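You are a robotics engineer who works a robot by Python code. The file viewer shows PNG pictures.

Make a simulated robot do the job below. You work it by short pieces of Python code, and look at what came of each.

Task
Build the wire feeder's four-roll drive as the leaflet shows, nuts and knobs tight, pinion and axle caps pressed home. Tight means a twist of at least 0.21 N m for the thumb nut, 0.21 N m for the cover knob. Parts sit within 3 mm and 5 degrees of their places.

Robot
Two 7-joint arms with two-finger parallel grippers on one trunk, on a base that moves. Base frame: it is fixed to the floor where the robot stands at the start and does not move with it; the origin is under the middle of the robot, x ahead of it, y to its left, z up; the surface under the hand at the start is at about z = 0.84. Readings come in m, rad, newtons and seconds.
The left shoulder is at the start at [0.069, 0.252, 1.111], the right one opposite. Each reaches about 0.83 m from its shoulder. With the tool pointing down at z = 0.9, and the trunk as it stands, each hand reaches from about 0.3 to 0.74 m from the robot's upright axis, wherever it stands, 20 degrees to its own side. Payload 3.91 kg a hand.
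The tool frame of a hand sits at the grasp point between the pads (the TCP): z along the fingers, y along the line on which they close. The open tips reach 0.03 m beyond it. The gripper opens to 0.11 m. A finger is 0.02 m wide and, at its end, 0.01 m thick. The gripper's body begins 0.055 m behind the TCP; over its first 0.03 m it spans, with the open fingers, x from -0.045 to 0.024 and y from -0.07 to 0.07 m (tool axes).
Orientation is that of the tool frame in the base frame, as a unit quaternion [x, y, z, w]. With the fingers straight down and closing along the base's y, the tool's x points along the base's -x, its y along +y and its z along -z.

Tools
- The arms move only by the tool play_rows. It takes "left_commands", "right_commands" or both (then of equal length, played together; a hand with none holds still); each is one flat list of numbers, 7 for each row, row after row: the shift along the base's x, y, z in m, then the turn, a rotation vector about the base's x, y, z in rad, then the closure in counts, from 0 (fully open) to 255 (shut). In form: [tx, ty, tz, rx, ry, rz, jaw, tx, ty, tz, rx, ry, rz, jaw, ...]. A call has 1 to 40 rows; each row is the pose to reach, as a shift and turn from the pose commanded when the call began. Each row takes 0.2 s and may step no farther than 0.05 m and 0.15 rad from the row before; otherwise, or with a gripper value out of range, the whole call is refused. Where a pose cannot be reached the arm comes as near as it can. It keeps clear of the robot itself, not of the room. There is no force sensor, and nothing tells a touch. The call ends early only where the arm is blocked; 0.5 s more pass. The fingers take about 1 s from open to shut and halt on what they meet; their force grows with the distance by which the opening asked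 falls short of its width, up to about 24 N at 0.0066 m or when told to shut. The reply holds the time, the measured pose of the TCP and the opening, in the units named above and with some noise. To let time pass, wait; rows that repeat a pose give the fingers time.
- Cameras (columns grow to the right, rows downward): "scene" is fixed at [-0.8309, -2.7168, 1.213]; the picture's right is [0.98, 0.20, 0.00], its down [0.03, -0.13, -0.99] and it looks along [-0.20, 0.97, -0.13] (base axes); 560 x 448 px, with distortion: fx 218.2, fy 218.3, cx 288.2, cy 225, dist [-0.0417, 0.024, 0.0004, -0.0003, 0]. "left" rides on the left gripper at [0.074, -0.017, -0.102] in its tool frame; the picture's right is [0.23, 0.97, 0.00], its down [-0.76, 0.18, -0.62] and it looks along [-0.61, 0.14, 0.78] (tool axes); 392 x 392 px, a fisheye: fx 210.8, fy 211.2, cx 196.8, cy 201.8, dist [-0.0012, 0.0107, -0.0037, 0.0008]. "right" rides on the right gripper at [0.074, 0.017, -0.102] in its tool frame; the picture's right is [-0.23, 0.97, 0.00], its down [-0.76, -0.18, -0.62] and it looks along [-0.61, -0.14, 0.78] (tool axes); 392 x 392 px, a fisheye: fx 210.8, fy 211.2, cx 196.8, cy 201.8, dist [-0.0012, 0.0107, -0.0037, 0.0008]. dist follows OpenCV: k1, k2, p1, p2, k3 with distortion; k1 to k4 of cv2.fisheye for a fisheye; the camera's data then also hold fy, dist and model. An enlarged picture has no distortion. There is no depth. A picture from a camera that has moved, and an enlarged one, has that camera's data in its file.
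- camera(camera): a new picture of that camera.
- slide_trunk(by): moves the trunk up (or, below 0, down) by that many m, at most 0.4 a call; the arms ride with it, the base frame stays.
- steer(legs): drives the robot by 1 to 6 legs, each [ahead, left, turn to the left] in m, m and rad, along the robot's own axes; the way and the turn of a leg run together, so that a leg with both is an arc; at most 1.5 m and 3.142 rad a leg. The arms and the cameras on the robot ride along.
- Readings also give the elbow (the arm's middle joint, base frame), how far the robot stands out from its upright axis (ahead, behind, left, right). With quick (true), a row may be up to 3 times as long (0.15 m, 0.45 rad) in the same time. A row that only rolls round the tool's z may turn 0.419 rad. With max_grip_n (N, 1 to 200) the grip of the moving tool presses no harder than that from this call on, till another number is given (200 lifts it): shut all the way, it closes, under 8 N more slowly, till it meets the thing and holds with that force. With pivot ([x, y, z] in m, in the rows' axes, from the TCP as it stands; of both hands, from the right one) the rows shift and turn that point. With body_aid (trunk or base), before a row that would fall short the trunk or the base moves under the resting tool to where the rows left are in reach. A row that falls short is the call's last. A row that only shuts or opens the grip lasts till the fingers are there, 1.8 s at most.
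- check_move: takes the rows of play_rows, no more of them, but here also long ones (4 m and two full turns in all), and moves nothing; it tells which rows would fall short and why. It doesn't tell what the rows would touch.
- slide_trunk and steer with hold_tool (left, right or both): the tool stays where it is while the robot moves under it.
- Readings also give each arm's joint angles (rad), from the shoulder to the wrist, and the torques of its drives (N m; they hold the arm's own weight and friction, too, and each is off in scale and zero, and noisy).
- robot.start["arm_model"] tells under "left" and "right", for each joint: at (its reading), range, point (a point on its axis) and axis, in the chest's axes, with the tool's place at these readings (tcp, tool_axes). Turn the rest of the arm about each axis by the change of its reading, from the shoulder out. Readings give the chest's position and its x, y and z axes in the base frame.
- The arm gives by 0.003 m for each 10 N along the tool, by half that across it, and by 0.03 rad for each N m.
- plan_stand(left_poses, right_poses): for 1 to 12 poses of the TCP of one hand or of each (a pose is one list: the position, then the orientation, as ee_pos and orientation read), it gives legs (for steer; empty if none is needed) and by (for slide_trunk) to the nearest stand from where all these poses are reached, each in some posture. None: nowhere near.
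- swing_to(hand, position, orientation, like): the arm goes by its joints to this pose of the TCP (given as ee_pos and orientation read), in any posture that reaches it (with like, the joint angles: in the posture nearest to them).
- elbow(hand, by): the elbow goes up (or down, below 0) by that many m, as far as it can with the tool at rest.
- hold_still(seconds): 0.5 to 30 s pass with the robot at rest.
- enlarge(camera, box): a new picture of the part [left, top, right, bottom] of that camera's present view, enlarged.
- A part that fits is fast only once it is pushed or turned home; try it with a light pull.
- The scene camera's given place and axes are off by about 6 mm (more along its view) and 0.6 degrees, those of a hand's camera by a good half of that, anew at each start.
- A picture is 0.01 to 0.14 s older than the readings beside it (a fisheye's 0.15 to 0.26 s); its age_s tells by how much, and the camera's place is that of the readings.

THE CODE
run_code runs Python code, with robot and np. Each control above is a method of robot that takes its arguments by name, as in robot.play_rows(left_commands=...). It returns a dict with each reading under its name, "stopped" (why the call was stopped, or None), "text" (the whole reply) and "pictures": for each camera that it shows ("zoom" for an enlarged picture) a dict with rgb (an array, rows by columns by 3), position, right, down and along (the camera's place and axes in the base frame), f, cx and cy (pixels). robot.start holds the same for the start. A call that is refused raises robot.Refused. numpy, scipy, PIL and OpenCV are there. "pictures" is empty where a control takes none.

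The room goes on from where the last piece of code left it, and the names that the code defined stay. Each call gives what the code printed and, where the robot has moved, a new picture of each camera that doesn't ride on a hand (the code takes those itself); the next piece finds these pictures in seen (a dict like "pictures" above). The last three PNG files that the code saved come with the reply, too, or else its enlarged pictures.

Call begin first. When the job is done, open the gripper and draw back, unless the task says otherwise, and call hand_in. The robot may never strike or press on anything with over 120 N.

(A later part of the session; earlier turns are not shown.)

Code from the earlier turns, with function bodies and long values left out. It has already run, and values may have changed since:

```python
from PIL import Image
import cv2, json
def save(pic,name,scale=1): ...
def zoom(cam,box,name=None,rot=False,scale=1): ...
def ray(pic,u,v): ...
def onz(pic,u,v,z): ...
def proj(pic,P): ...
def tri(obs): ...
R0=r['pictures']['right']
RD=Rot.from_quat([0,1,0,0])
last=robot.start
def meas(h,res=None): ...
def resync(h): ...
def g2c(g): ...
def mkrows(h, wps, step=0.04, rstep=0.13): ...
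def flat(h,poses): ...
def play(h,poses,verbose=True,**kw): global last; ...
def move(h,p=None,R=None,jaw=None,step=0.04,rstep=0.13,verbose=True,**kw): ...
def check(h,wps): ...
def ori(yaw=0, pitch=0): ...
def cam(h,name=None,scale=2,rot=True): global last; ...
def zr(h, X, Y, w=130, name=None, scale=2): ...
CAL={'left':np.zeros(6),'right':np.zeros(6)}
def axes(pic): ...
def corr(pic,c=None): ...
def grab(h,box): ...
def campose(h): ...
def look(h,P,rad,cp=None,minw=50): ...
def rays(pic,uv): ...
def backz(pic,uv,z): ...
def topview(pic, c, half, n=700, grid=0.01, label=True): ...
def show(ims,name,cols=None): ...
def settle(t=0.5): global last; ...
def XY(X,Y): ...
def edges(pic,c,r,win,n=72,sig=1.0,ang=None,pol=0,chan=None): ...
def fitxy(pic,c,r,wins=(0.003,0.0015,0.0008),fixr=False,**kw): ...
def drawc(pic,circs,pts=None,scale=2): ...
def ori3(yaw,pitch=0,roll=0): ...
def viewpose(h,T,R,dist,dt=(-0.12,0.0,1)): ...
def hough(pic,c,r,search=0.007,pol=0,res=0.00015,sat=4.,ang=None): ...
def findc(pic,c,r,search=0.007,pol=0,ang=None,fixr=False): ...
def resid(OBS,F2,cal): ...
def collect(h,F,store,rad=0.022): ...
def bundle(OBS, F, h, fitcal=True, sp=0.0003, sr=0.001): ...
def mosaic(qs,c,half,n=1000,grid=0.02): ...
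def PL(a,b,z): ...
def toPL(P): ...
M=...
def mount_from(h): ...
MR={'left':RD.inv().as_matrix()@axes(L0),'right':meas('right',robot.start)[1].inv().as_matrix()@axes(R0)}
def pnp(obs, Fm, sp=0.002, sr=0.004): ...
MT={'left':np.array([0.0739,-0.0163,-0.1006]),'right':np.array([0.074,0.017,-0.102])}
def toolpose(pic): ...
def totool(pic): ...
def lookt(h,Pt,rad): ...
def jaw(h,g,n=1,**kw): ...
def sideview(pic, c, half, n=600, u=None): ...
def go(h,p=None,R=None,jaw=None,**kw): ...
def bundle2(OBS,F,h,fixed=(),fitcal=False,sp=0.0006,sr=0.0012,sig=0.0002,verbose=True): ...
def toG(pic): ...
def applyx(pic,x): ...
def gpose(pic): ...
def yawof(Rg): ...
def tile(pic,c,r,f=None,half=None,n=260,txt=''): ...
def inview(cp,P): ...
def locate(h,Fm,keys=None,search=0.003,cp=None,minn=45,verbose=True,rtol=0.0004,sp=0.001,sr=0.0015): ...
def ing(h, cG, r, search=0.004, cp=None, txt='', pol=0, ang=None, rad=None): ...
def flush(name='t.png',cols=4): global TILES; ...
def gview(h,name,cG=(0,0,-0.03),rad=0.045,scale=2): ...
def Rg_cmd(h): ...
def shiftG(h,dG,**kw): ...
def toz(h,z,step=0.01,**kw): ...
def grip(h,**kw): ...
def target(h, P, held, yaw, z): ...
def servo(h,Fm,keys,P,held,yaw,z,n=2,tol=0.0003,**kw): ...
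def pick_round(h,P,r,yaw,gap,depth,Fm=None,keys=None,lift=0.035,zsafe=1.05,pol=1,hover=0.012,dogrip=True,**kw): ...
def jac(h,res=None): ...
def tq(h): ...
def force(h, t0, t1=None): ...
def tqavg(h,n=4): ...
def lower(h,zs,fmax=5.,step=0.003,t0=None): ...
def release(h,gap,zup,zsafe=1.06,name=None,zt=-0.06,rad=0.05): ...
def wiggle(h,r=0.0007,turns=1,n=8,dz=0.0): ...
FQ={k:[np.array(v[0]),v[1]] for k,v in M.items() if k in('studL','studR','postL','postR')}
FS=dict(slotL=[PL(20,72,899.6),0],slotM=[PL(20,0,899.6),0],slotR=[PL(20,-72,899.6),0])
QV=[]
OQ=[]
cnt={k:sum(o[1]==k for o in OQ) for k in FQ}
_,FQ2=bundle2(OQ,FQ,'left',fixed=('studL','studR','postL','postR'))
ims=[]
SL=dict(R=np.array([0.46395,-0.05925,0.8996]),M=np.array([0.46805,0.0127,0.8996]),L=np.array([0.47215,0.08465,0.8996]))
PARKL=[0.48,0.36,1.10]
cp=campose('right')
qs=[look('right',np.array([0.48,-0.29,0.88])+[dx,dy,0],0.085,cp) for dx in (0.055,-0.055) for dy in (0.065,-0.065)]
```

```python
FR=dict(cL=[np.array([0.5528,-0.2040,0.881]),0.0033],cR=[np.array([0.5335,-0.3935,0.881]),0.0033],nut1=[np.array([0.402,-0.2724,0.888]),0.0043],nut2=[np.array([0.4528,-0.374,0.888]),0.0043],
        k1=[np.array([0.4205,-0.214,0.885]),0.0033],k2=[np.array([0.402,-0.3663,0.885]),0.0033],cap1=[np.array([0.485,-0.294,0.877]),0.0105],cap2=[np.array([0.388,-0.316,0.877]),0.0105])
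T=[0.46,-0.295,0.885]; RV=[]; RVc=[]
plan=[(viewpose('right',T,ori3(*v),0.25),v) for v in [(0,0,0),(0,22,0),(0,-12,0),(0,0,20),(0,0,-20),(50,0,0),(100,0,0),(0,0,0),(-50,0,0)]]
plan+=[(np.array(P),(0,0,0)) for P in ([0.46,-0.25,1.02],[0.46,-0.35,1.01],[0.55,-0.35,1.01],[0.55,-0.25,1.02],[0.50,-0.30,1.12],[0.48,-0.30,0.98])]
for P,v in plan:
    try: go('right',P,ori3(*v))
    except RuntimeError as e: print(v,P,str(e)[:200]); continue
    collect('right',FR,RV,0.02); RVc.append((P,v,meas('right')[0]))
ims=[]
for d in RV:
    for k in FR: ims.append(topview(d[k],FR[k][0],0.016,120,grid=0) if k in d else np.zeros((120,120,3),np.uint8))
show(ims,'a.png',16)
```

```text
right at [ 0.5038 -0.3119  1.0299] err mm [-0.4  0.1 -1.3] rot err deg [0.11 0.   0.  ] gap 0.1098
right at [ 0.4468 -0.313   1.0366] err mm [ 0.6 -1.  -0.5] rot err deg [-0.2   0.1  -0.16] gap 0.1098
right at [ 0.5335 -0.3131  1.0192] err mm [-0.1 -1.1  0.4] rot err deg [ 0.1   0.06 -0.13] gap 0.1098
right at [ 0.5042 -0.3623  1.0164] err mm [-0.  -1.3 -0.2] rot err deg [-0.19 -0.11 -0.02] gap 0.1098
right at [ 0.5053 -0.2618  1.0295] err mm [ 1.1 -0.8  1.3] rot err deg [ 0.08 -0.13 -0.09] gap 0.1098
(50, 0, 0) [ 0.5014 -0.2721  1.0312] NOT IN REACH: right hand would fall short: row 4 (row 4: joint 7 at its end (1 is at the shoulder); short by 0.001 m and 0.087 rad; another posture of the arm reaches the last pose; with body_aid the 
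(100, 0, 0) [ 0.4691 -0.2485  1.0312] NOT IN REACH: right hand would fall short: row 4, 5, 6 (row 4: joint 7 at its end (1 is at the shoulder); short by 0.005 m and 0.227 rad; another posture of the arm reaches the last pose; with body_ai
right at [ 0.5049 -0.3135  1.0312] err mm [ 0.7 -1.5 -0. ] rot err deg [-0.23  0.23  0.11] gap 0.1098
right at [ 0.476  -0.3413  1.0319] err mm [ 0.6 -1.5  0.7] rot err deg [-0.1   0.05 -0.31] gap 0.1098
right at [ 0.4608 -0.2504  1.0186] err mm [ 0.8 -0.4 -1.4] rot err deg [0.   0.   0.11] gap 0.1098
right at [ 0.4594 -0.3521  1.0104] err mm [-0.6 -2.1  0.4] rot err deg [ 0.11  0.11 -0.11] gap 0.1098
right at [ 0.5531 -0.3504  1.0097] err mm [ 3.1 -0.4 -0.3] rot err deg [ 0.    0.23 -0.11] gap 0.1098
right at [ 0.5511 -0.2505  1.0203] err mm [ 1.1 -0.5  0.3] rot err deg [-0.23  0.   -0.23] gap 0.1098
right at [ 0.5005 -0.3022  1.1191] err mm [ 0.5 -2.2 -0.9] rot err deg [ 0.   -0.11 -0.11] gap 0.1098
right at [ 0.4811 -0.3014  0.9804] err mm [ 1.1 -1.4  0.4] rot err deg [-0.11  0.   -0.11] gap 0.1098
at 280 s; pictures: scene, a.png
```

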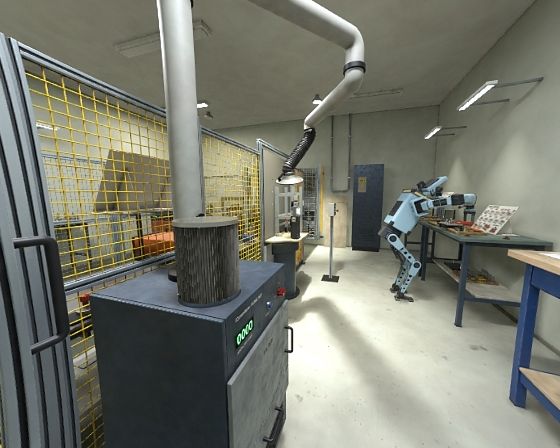

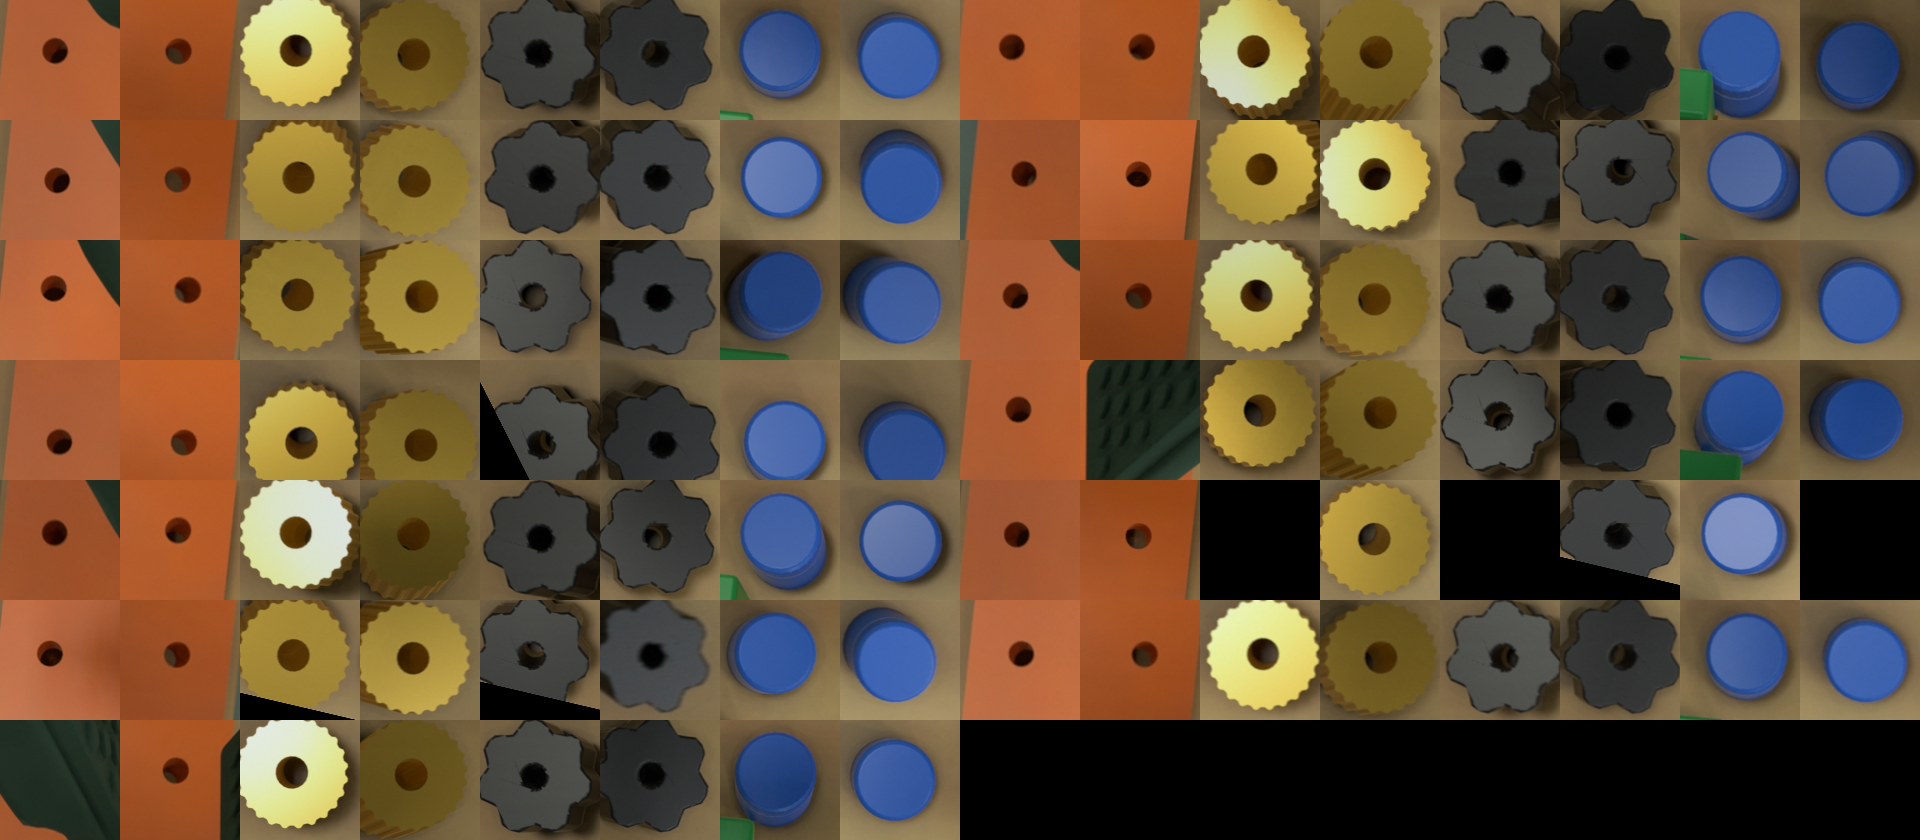

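```python
go('right',[0.50,-0.30,1.04],RD)
for v in [(-100,0,0),(-150,0,0),(-75,0,0),(35,0,0)]:
    P=viewpose('right',T,ori3(*v),0.25)
    try: go('right',P,ori3(*v))
    except RuntimeError as e: print(v,P,str(e)[:200]); continue
    collect('right',FR,RV,0.02); RVc.append((P,v,meas('right')[0]))
go('right',[0.50,-0.25,1.06],RD)
FM={k:[np.array(M[k][0]),M[k][1]] for k in ('studL','studR','postL','postR','bushL','bushR')}
n0=len(RV)
for P,v in [([0.53,-0.06,1.04],(0,0,0)),([0.53,0.03,1.04],(0,0,0)),([0.48,-0.02,1.05],(0,15,0)),([0.52,-0.02,1.04],(35,0,0))]:
    try: go('right',P,ori3(*v))
    except RuntimeError as e: print(v,P,str(e)[:200]); continue
    collect('right',FM,RV,0.021); RVc.append((P,v,meas('right')[0]))
FRall={**FR,**FM}
OR=[]
for i,d in enumerate(RV):
    s=''
    for k,q in d.items():
        if k in ('k1','k2','cap1','cap2'): continue
        f=findc(q,FRall[k][0],FRall[k][1],0.008 if k[0] in 'cnb' else 0.005,pol=1 if k[0] in 'cn' else 0)
        good=f is not None and f['n']>58 and f['rms']<0.1 and abs(f['r']-FRall[k][1])<0.0003
        if good: OR.append((i,k,q,f['e'][:,:2]))
        s+=' %s:%s'%(k,None if f is None else '%d/%.2f/%.2f'%(f['n'],f['r']*1000,f['rms']))
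    print(i,s)
calR,FR2=bundle2(OR,FRall,'right',fixed=tuple(FM),fitcal=True,sp=0.0007)
```

```text
right at [ 0.5008 -0.3016  1.0399] err mm [ 0.8 -1.6 -0.1] rot err deg [ 0.    0.   -0.11] gap 0.1098
right at [ 0.4355 -0.3369  1.0302] err mm [-0.1 -1.3 -1. ] rot err deg [ 0.15 -0.18 -0.3 ] gap 0.1098
right at [ 0.4141 -0.3039  1.0318] err mm [ 0.9 -1.5  0.6] rot err deg [ 0.06 -0.22 -0.34] gap 0.1098
right at [ 0.4555 -0.343   1.0299] err mm [ 0.5 -0.9 -1.3] rot err deg [0.   0.   0.11] gap 0.1098
right at [ 0.5062 -0.2845  1.0304] err mm [ 0.2 -0.9 -0.8] rot err deg [-0.03  0.11 -0.31] gap 0.1098
right at [ 0.4994 -0.2511  1.0598] err mm [-0.6 -1.1 -0.2] rot err deg [-0.23  0.23  0.  ] gap 0.1098
right at [ 0.5291 -0.0605  1.0405] err mm [-0.9 -0.5  0.5] rot err deg [-0.23  0.34  0.  ] gap 0.1098
right at [0.5296 0.0301 1.0407] err mm [-0.4  0.1  0.7] rot err deg [-0.23  0.34  0.  ] gap 0.1098
right at [ 0.4806 -0.0204  1.0486] err mm [ 0.6 -0.4 -1.4] rot err deg [0.34 0.05 0.04] gap 0.1098
right at [ 0.5193 -0.0218  1.0393] err mm [-0.7 -1.8 -0.7] rot err deg [0.07 0.14 0.02] gap 0.1098
0  cL:72/3.34/0.06 cR:72/3.40/0.05 nut1:72/4.24/0.03 nut2:72/4.31/0.05
1  cL:72/3.35/0.10 cR:72/3.42/0.06 nut1:72/4.30/0.03 nut2:72/4.36/0.05
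2  cL:72/3.33/0.04 cR:72/3.40/0.06 nut1:72/4.24/0.03 nut2:72/4.30/0.03
3  cL:72/3.29/0.07 cR:72/3.38/0.03 nut1:72/4.20/0.04 nut2:72/4.25/0.03
4  cL:72/3.40/0.05 cR:72/3.44/0.07 nut1:72/4.33/0.04 nut2:72/4.35/0.07
5  cL:72/3.33/0.06 cR:72/3.41/0.04 nut1:72/4.24/0.03 nut2:72/4.30/0.05
6  cL:72/3.32/0.07 cR:72/3.39/0.04 nut1:72/4.29/0.04 nut2:72/4.32/0.03
7  cL:72/3.36/0.05 cR:30/3.01/0.11 nut1:72/4.29/0.03 nut2:72/4.33/0.05
8  cL:72/3.32/0.08 cR:72/3.40/0.03 nut1:72/4.25/0.04 nut2:66/4.34/0.04
9  cL:72/3.30/0.06 cR:70/3.42/0.05 nut2:72/4.30/0.04
10  cL:72/3.37/0.04 cR:72/3.40/0.07 nut1:72/4.29/0.05 nut2:72/4.28/0.06
11  cL:72/3.30/0.06 cR:72/3.36/0.07 nut1:72/4.20/0.06 nut2:72/4.27/0.06
12  cL:19/3.23/0.12 cR:72/3.42/0.04 nut1:72/4.28/0.02 nut2:71/4.34/0.04
13  cR:None nut1:21/4.62/0.11 nut2:13/14.88/0.12
14  cR:6/13.04/0.04 nut1:32/3.86/0.14 nut2:12/5.68/0.09
15  cL:72/3.32/0.08 cR:72/3.37/0.05 nut1:72/4.30/0.04 nut2:72/4.31/0.03
16  cL:72/3.37/0.05 cR:72/3.40/0.07 nut1:72/4.24/0.04 nut2:72/4.29/0.06
17  studL:None studR:44/3.29/0.11 postL:20/6.94/0.12 postR:72/1.99/0.04 bushL:70/13.73/0.07 bushR:66/13.85/0.06
18  studL:51/3.62/0.12 studR:48/3.17/0.10 postL:30/2.22/0.11 postR:72/2.01/0.07 bushL:63/13.80/0.07 bushR:70/13.94/0.07
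19  studL:14/9.52/0.10 studR:42/3.19/0.09 postL:None postR:43/2.29/0.12 bushL:72/13.88/0.07 bushR:72/14.03/0.07
20  studL:None studR:27/2.91/0.10 postL:20/7.34/0.10 postR:46/1.81/0.14 bushL:20/13.82/0.08 bushR:66/13.88/0.05
view errs [[-0.4, -0.1, -0.5, 0.7, 0.2, -0.5], [-0.5, 0.1, 0.4, -0.8, 0.0, 1.1], [0.2, 0.8, 0.0, -0.8, -0.2, 1.0], [0.9, -1.0, -0.1, 1.1, 0.1, -0.7], [-0.5, 0.3, -0.0, -0.2, 0.7, -1.2], [-0.0, 0.6, 0.2, -0.2, -0.0, 0.1], [0.4, -0.4, 0.3, 0.2, -0.0, 1.1], [0.4, -0.6, -0.9, 0.8, 0.5, -0.8], [-0.5, -0.3, 0.5, 0.4, 0.1, 0.7], [0.5, 0.3, 0.4, -0.3, 0.2, -0.0], [-0.4, 0.2, 0.0, -0.7, -1.9, 0.3], [0.6, 0.1, -0.2, -0.0, 0.1, 0.7], [-0.9, -0.1, 0.1, 0.2, -0.6, -0.1], [-0.0, 0.1, 0.2, -0.3, 0.4, -0.6], [0.4, -0.2, -0.1, 0.1, 0.2, -0.2], [-0.3, 0.5, -0.1, -0.4, -0.3, 0.9], [0.1, 0.1, -0.1, -0.2, 0.5, -1.5], [-0.3, -0.2, -0.1, 0.3, -0.0, -0.4], [0.3, -0.2, -0.2, 0.2, 0.1, 0.1]]
cal [ 3.6766 -3.1265 -4.9304  2.0408 10.5098  1.9375] sd [0.3583 0.3607 0.3613 0.9018 0.9817 0.7991]
bushL [526.8   93.04 919.42] 13.99
bushR [517.99 -73.71 919.62] 13.97
cL [ 550.1  -194.64  882.95] 3.35
cR [ 530.72 -385.16  883.26] 3.38
nut1 [ 399.11 -264.51  890.  ] 4.27
nut2 [ 449.5  -365.11  890.26] 4.28
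postR [432.54 -81.46 978.71] 2.01
at 306 s; pictures: scene, 1243_zoom.png, 1244_zoom.png, 1245_zoom.png
```

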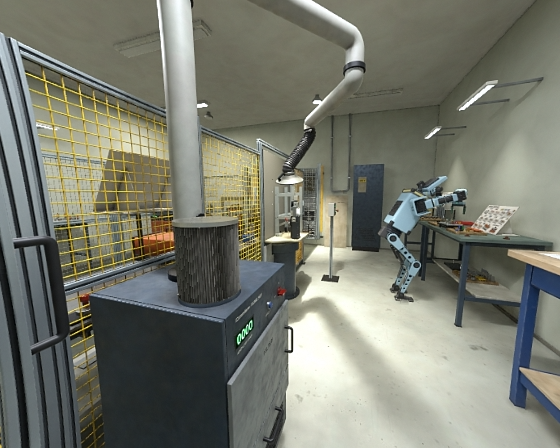

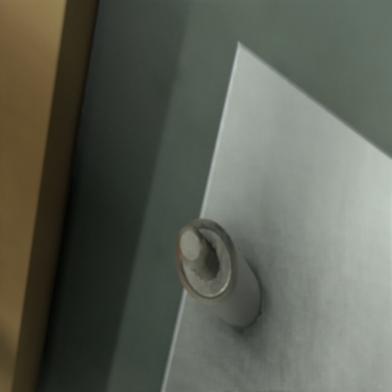

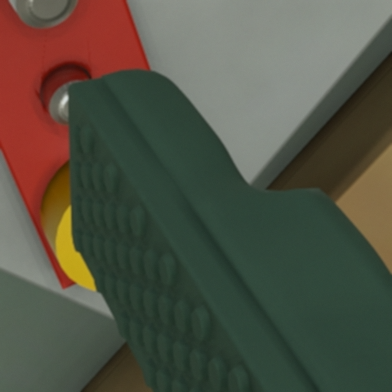

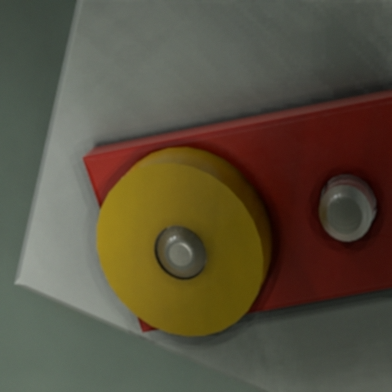

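```python
CAL['right']=calR.copy()
for k in FR2: FRall[k]=FR2[k]
sh=FR2['nut1'][0]-np.array([0.402,-0.2724,0.888])
FRall['k1']=[np.array([0.4175,-0.206,0.887]),0.0033]; FRall['k2']=[np.array([0.399,-0.358,0.887]),0.0033]
FRall['cap1']=[np.array([0.482,-0.286,0.878]),0.0097]; FRall['cap2']=[np.array([0.385,-0.308,0.878]),0.0097]
OR=[]
for i,d in enumerate(RV):
    s=''
    for k,q in d.items():
        if k in ('k1','k2','cap1','cap2'): continue
        q=corr(q); f=findc(q,FRall[k][0],FRall[k][1],0.003,pol=1 if k[0] in 'cn' else 0)
        good=f is not None and f['n']>58 and f['rms']<0.1 and abs(f['r']-FRall[k][1])<0.00015
        if good: OR.append((i,k,q,f['e'][:,:2]))
        s+=' %s:%s'%(k,None if f is None else '%d/%.2f/%.2f'%(f['n'],f['r']*1000,f['rms']))
    if i>12: print(i,s)
calR,FR2=bundle2(OR,FRall,'right',fixed=tuple(FM),fitcal=True,sp=0.0007)
CAL['right']=calR.copy()
for k in FR2: FRall[k]=FR2[k]
# mean nominal mount from the readings
rel=[]
for d,(P,v,pm) in zip(RV,RVc):
    q=list(d.values())[0]['raw']; Rt=axes(q)@MR['right'].T; rel.append(Rt.T@(q['position']-pm))
print(np.mean(rel,0),np.std(rel,0)); MT['right']=np.mean(rel,0)
go('right',[0.50,-0.25,1.06],RD)
ims=[]
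for g in (0.07,0.03,0.0):
    jaw('right',g,2,verbose=False); settle(); gg=last['right_finger_gap']
    for sgn in (-1,1):
        q=totool(lookt('right',[0.003,sgn*(gg/2+0.002),0.022],0.022))
        im=cv2.resize(q['rgb'].astype(np.uint8),None,fx=1.5,fy=1.5,interpolation=cv2.INTER_CUBIC)
        im=np.clip(255*(im/255.)**0.6,0,255).astype(np.uint8)
        for x in (-0.01,0,0.01):
            for zz_ in (0.03,0.02,0.01,0):
                u,v=(proj(q,[x,sgn*gg/2,zz_])+0.5)*1.5-0.5; cv2.circle(im,(int(round(u)),int(round(v))),2,(255,0,0) if zz_==0.03 else (255,255,0),-1)
        ims.append(im)
show([ims[i] for i in (0,2,4,1,3,5)],'a.png',3)
```

```text
13  cR:72/3.38/0.05 nut1:72/4.29/0.04 nut2:72/4.28/0.03
14  cR:72/3.33/0.07 nut1:72/4.30/0.03 nut2:72/4.27/0.04
15  cL:72/3.33/0.08 cR:72/3.39/0.04 nut1:72/4.28/0.04 nut2:72/4.29/0.03
16  cL:72/3.37/0.05 cR:72/3.38/0.07 nut1:72/4.25/0.05 nut2:72/4.27/0.05
17  studL:59/3.16/0.10 studR:72/3.01/0.03 postL:48/2.04/0.11 postR:72/2.01/0.04 bushL:71/13.96/0.07 bushR:66/13.94/0.04
18  studL:72/3.00/0.02 studR:64/2.95/0.05 postL:72/2.00/0.04 postR:72/2.01/0.07 bushL:63/13.96/0.06 bushR:70/13.94/0.06
19  studL:57/3.02/0.07 studR:51/2.97/0.04 postL:47/1.98/0.10 postR:63/2.05/0.10 bushL:72/13.99/0.07 bushR:72/14.01/0.06
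20  studL:59/3.11/0.09 studR:72/3.00/0.02 postL:50/2.06/0.12 postR:72/2.01/0.04 bushL:22/14.19/0.09 bushR:66/13.94/0.05
view errs [[-0.4, -0.2, -0.4, 0.7, 0.2, -0.5], [-0.5, 0.0, 0.4, -0.8, -0.1, 1.3], [0.2, 0.7, 0.1, -0.7, -0.0, 0.9], [1.0, -1.0, 0.0, 1.3, 0.0, -0.6], [-0.5, 0.2, -0.0, -0.4, 0.9, -1.3], [0.0, 0.6, 0.3, -0.1, 0.0, 0.0], [0.3, -0.5, 0.4, 0.4, -0.2, 0.9], [0.4, -0.6, -0.9, 0.8, 0.6, -0.8], [-0.4, -0.3, 0.5, 0.5, 0.1, 0.7], [0.5, 0.2, 0.5, -0.3, 0.4, -0.0], [-0.4, 0.1, 0.0, -0.7, -1.8, 0.3], [0.6, 0.1, -0.1, -0.0, 0.2, 0.6], [-0.8, -0.2, 0.1, 0.2, -0.5, -0.1], [-0.3, 0.2, -0.4, -0.3, -0.6, 1.1], [0.6, 0.2, -0.5, 0.3, 1.0, 0.3], [-0.2, 0.0, 0.3, -0.1, 0.3, -0.9], [0.5, -0.2, 0.0, -0.1, 0.4, -0.1], [-0.5, 0.5, -0.0, -0.7, -0.2, 1.0], [0.1, 0.3, -0.1, -0.0, 0.2, -1.8], [-0.5, -0.0, -0.1, 0.4, 0.3, -0.4], [0.5, -0.3, -0.1, -0.2, -1.0, -0.4]]
cal [ 3.6787 -3.129  -4.8906  2.5439 10.9264  2.4405] sd [0.2602 0.3001 0.3192 0.6917 0.6913 0.6783]
bushL [526.8   93.05 919.42] 13.98
bushR [517.96 -73.7  919.61] 13.97
cL [ 550.   -194.48  882.97] 3.35
cR [ 530.6  -384.92  883.17] 3.38
nut1 [ 399.06 -264.31  890.01] 4.27
nut2 [ 449.44 -364.89  890.15] 4.28
postL [443.5  110.48 978.7 ] 1.99
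postR [432.54 -81.47 978.71] 2.02
studL [449.97  47.97 944.06] 3.03
studR [446.09 -20.08 944.05] 2.99
[ 0.0735  0.0177 -0.1018] [0.0007 0.0008 0.0008]
right at [ 0.4986 -0.2508  1.0603] err mm [-1.4 -0.8  0.3] rot err deg [ 0.23 -0.   -0.  ] gap 0.1098
at 312 s; pictures: scene, a.png
```

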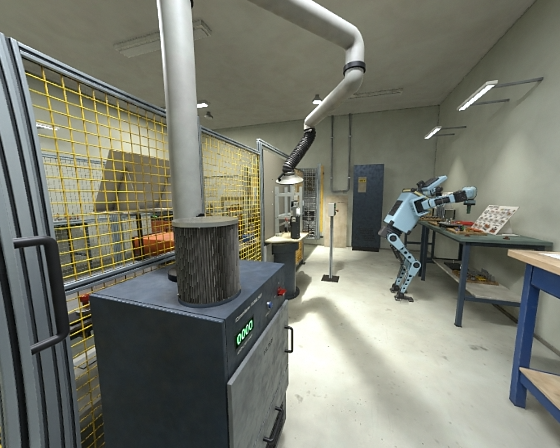

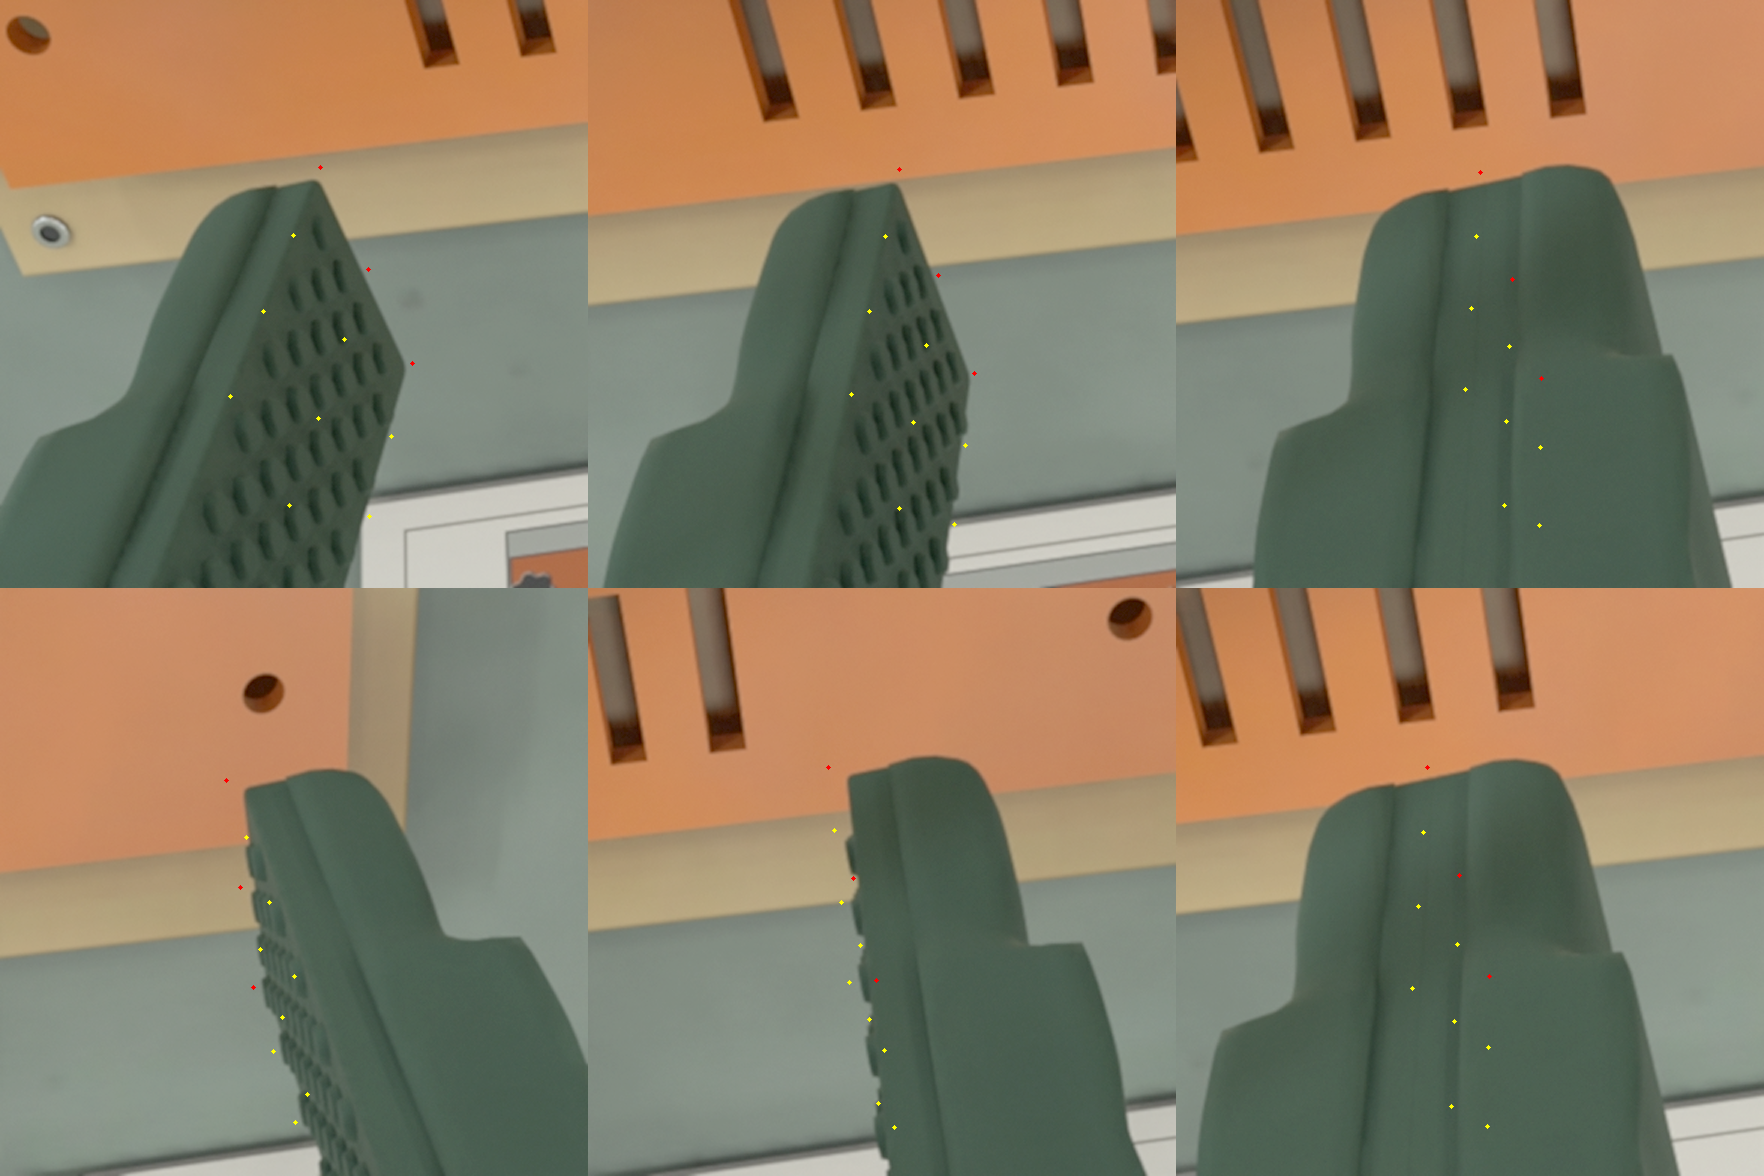

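```python
jaw('right',0.11,1,verbose=False)
for P,R in [([0.42,-0.27,1.0],ori3(0,42,0)),([0.43,-0.27,1.01],ori3(0,36,0)),([0.44,-0.27,1.02],ori3(0,30,0))]:
    t=check('right',[(P,R,0)]); print(t[:150])
    if 'every row' in t: break
go('right',P,R); settle(1.0); cp=campose('right'); print(cp['position'])
loc=locate('right',FRall,['cL','cR','nut1','nut2'],cp=cp); TILES=[]
ims=[]
for k,c in dict(blue=[0.466,-0.1895],black=[0.4625,-0.2295],green=[0.458,-0.2715],cap1=FRall['cap1'][0],nut1=FRall['nut1'][0],k1=FRall['k1'][0]).items():
    c=np.array([c[0],c[1],0.877]); q=applyx(look('right',c,0.034,cp),loc['x']); ims.append(sideview(q,c,0.03,560))
show(ims,'a.png',3); cam('right','r.png');
```

```text
right hand would fall short: row 3 (row 3: joint 4 at its end (1 is at the shoulder); short by 0.015 m and 0.105 rad; the last pose is in reach with t
every row is in reach
right at [ 0.4299 -0.271   1.0086] err mm [-0.1 -1.  -1.4] rot err deg [ 0.36 -0.11 -0.  ] gap 0.1097
[ 0.3071 -0.2486  1.0473]
locate  cL(-0.8,-0.0 r3.33 n72) cR(-0.4,0.4 r3.32 n68) nut1(-0.2,0.2 r4.29 n72) nut2(-0.2,0.4 r4.28 n72) 
   corr [-0.1 -0.3  0.3  1.1 -0.6 -0.2] true TCP [ 431.  -271.2 1009.3] yaw -0.07 tilt [-33.57  -0.17] true-cmd [ 1.  -1.2 -0.7]
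at 316 s; pictures: scene, a.png, r.png
```

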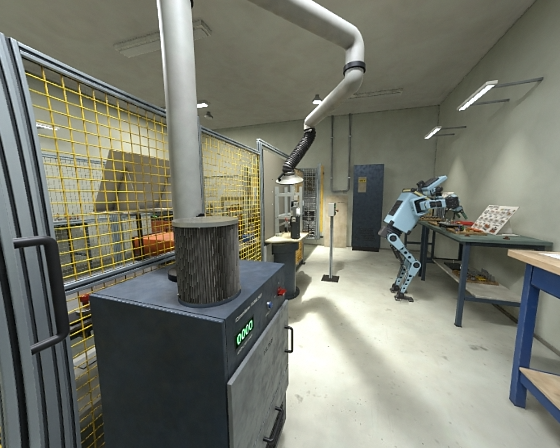

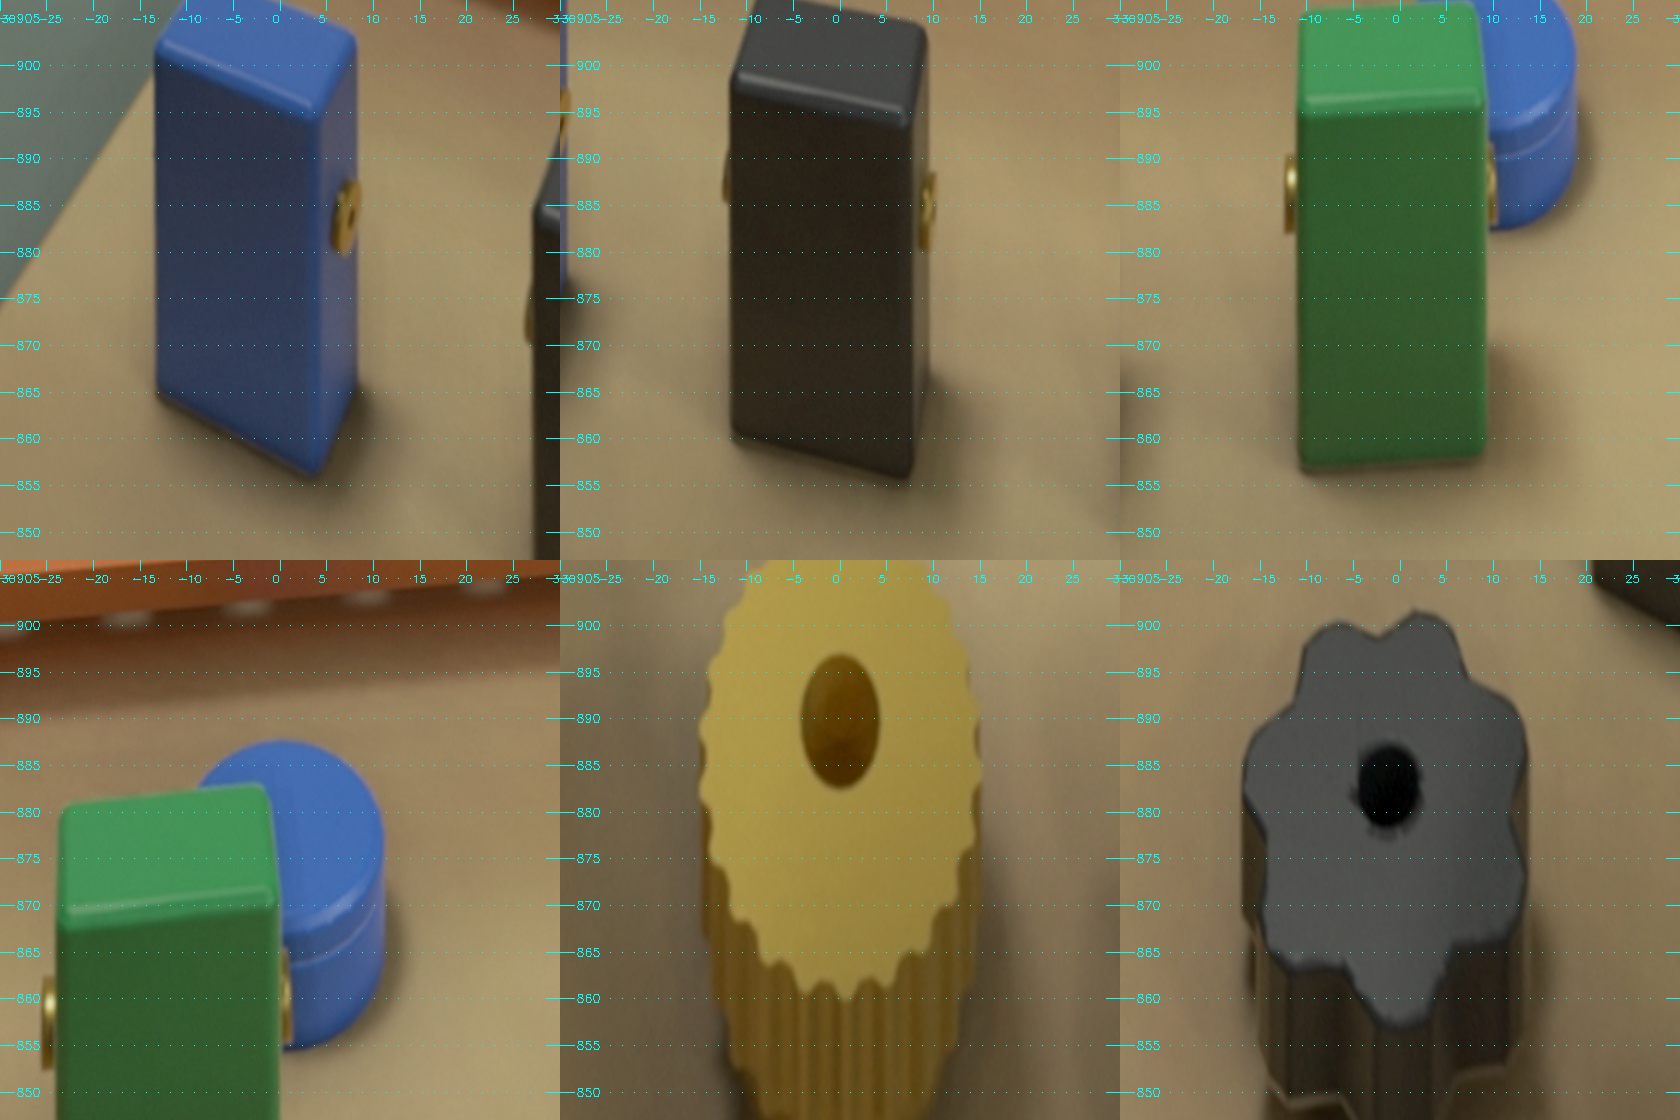

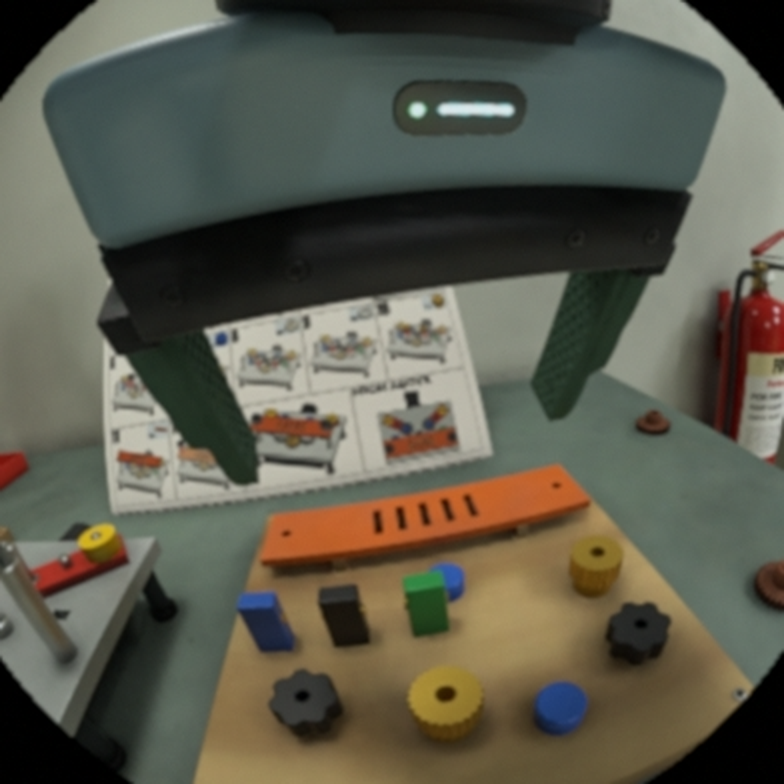

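```python
GD=dict(blue=np.array([0.4666,-0.1872,0.9015]),black=np.array([0.4619,-0.2286,0.9015]),green=np.array([0.4576,-0.2699,0.9015]))
go('right',[0.48,-0.24,1.06],RD)
for k in SL: print(k,check('right',[([SL[k][0],SL[k][1],1.07],ori(-93.3),0),([SL[k][0],SL[k][1],0.95],None,0)])[:200])
def gtop(h,cG,half=0.016,n=640,cp=None,grid=0.002,rad=None):
    cp=cp or campose(h); q=toG(look(h,cG,rad or half*1.15,toG(cp))); im=topview(q,np.array(cG,float),half,n,grid=grid)
    im=np.ascontiguousarray(np.clip(255*(im/255.)**0.75,0,255).astype(np.uint8)); return im,q
def rectdraw(im,cG,half,c,a,b,col=(255,255,0)):
    n=im.shape[0]
    for sx in (-1,1):
        for sy in (-1,1):
            p=np.array([c[0]+sx*a,c[1]+sy*b]); px=(n-1)/2-(p-np.array(cG[:2]))[[1,0]]/(2*half)*n
            cv2.drawMarker(im,(int(round(px[0])),int(round(px[1]))),col,cv2.MARKER_CROSS,14)
    return im
P=GD['blue']; go('right',[P[0],P[1],1.06],ori(-95.8),g2c(0.028)); toz('right',0.945,0.03); settle(0.7)
cp=campose('right'); loc=locate('right',FRall,['nut1','cL','postR','bushR'],cp=cp); flush()
zt=0.9015-(loc['p'][2] if loc else 0.945); im,q=gtop('right',[0,0,zt],cp=cp); show([rectdraw(im,[0,0],0.016,[0,0],0.01,0.006),gview('right',None,(0,0,-0.05),0.05,2)],'a.png')
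```

```text
right at [ 0.4802 -0.2405  1.0596] err mm [ 0.2 -0.5 -0.4] rot err deg [ 0.11  0.46 -0.  ] gap 0.1097
R every row is in reach
M every row is in reach
L every row is in reach
right at [ 0.4667 -0.1874  1.0609] err mm [ 0.1 -0.2  0.9] rot err deg [-0.09 -0.08 -0.2 ] gap 0.0286
right at [ 0.4666 -0.1879  0.9445] err mm [ 0.  -0.7 -0.5] rot err deg [0.   0.   0.05] gap 0.0286
locate  cL(1.2,1.1 r3.39 n72) 
   corr [-1.1 -1.1 -0.2 -0.2  0.3 -0.2] true TCP [ 466.6 -188.2  944.3] yaw -95.66 tilt [0.02 0.09] true-cmd [-0.  -1.  -0.7]
at 322 s; pictures: scene, t.png, a.png
```

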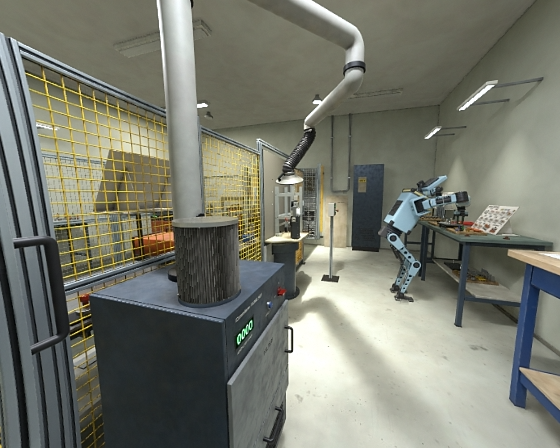

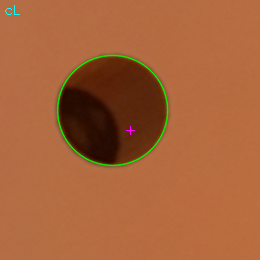

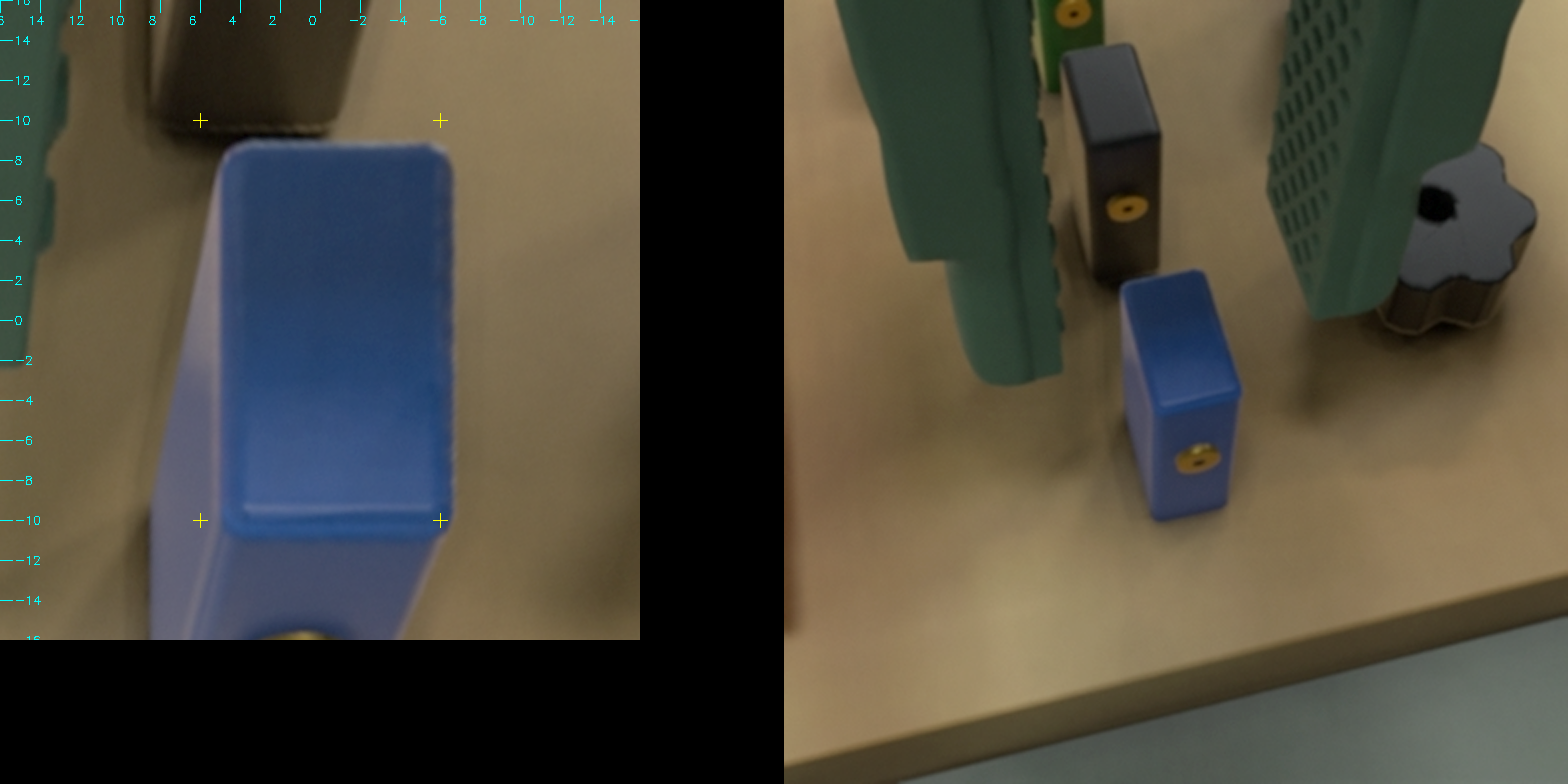

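```python
shiftG('right',[-0.0004,-0.0009,0]); toz('right',0.916); grip('right'); t0=tqavg('right',2)
toz('right',0.930,0.004); print(force('right',t0)[:3]); toz('right',0.96,0.01); settle(0.5)
im,q=gtop('right',[0,0,-0.014]); show([rectdraw(im,[0,0],0.016,[0,0],0.01,0.006),gview('right',None,(0,0,-0.04),0.04,2)],'a.png')
```

```text
right at [ 0.4652 -0.1872  0.9441] err mm [-0.5 -0.5 -0.9] rot err deg [0.   0.   0.05] gap 0.0286
right at [ 0.4666 -0.1885  0.9149] err mm [ 0.9 -1.8 -1.1] rot err deg [0.   0.   0.05] gap 0.0286
gripped, gap 0.0109
right at [ 0.4665 -0.1888  0.9287] err mm [ 0.8 -2.1 -1.3] rot err deg [0.   0.   0.05] gap 0.0109
[-0.0919  0.8283 -1.0511]
right at [ 0.4658 -0.1877  0.9596] err mm [ 0.1 -1.  -0.4] rot err deg [0.   0.   0.05] gap 0.0109
at 329 s; pictures: scene, a.png
```

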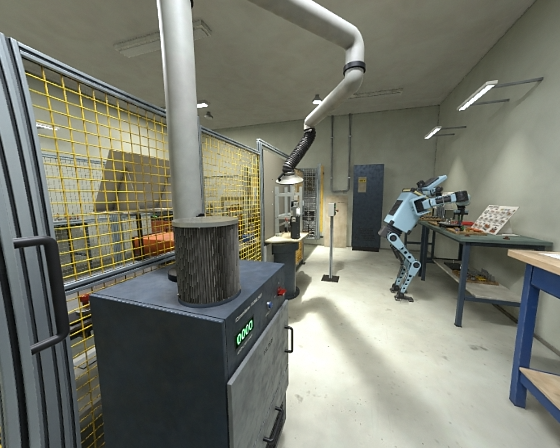

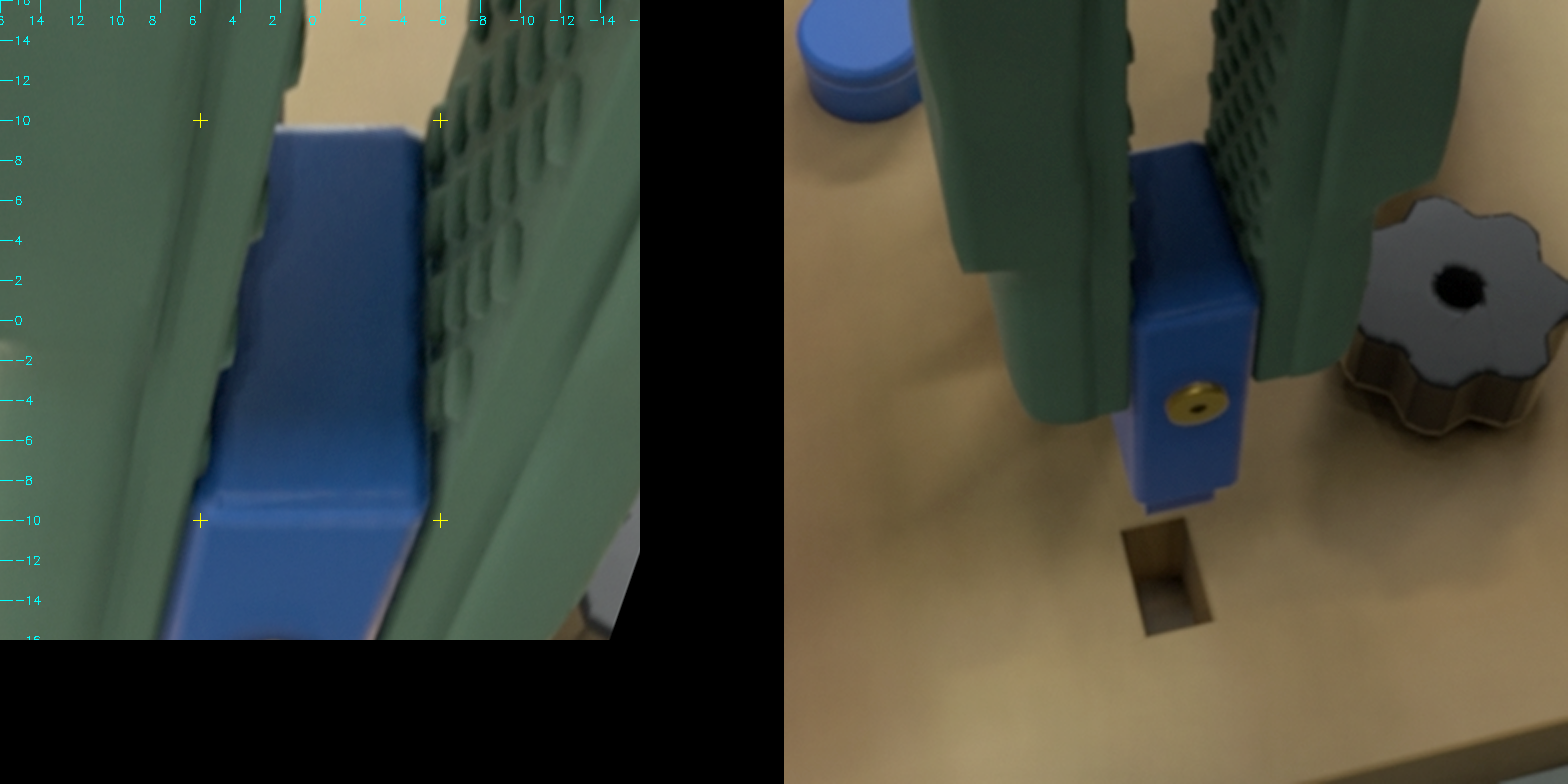

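```python
held=np.array([0.0002,0.00035]); yw=-93.27
toz('right',1.07,0.04)
go('right',target('right',SL['L'],held,yw,1.07),ori(yw)); toz('right',0.969,0.02)
KEYS=['studL','studR','postL','postR','bushL','bushR','axL','axR']
loc=servo('right',M,KEYS,SL['L'],held,yw,0.969,n=2,rtol=0.0002,tol=0.0004)
flush(cols=7)
def slotview(h,loc):
    zp=0.8996-loc['p'][2]; im,q=gtop(h,[-0.003,0,zp],0.012,600)
    rectdraw(im,[-0.003,0],0.012,held,0.0073,0.0043)
    im2=topview(q,np.array([-0.003,0,-0.062]),0.012,600,grid=0.002); im2=np.ascontiguousarray(np.clip(255*(im2/255.)**0.75,0,255).astype(np.uint8))
    rectdraw(im2,[-0.003,0],0.012,held,0.007,0.004)
    show([im,im2,cv2.resize(gview(h,None,(0,0,-0.05),0.05,2),(600,600))],'a.png')
slotview('right',loc)
```

```text
right at [ 0.4648 -0.1881  1.0701] err mm [-0.9 -1.4  0.1] rot err deg [0.   0.   0.05] gap 0.0109
right at [0.4727 0.0826 1.0695] err mm [ 0.9 -2.3 -0.5] rot err deg [ 0.16 -0.17 -0.13] gap 0.0109
right at [0.4722 0.0844 0.9681] err mm [ 0.4 -0.5 -0.9] rot err deg [ 0.07 -0.25 -0.13] gap 0.0109
locate  postL(-1.3,-0.8 r2.00 n72) bushL(-0.8,-0.7 r14.02 n70) 
   corr [ 0.9  0.5 -0.6 -0.2 -0.5 -0.3] true TCP [471.8  84.6 967.9] yaw -93.02 tilt [-0.2  -0.16] true-cmd [ 0.  -0.2 -1.1]
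   need mm [-0.    0.22  1.09] yaw -0.25
locate  postL(0.6,0.3 r1.97 n71) bushL(-0.5,0.1 r13.85 n71) 
   corr [ 0.2  0.4  1.4  0.3 -0.   0.5] true TCP [472.   84.7 969.3] yaw -93.60 tilt [-0.07 -0.11] true-cmd [ 0.2 -0.4 -0.8]
   need mm [-0.23  0.19 -0.27] yaw 0.33
locate  postL(-0.8,-1.0 r2.01 n72) bushL(-0.2,-0.9 r14.08 n71) 
   corr [ 0.3  0.6 -0.8 -0.1 -0.4 -0.3] true TCP [472.1  84.7 969.3] yaw -93.10 tilt [ 0.03 -0.16] true-cmd [ 0.5 -0.5 -0.6]
   need mm [-0.25  0.13 -0.25] yaw -0.17
at 336 s; pictures: scene, t.png, a.png
```

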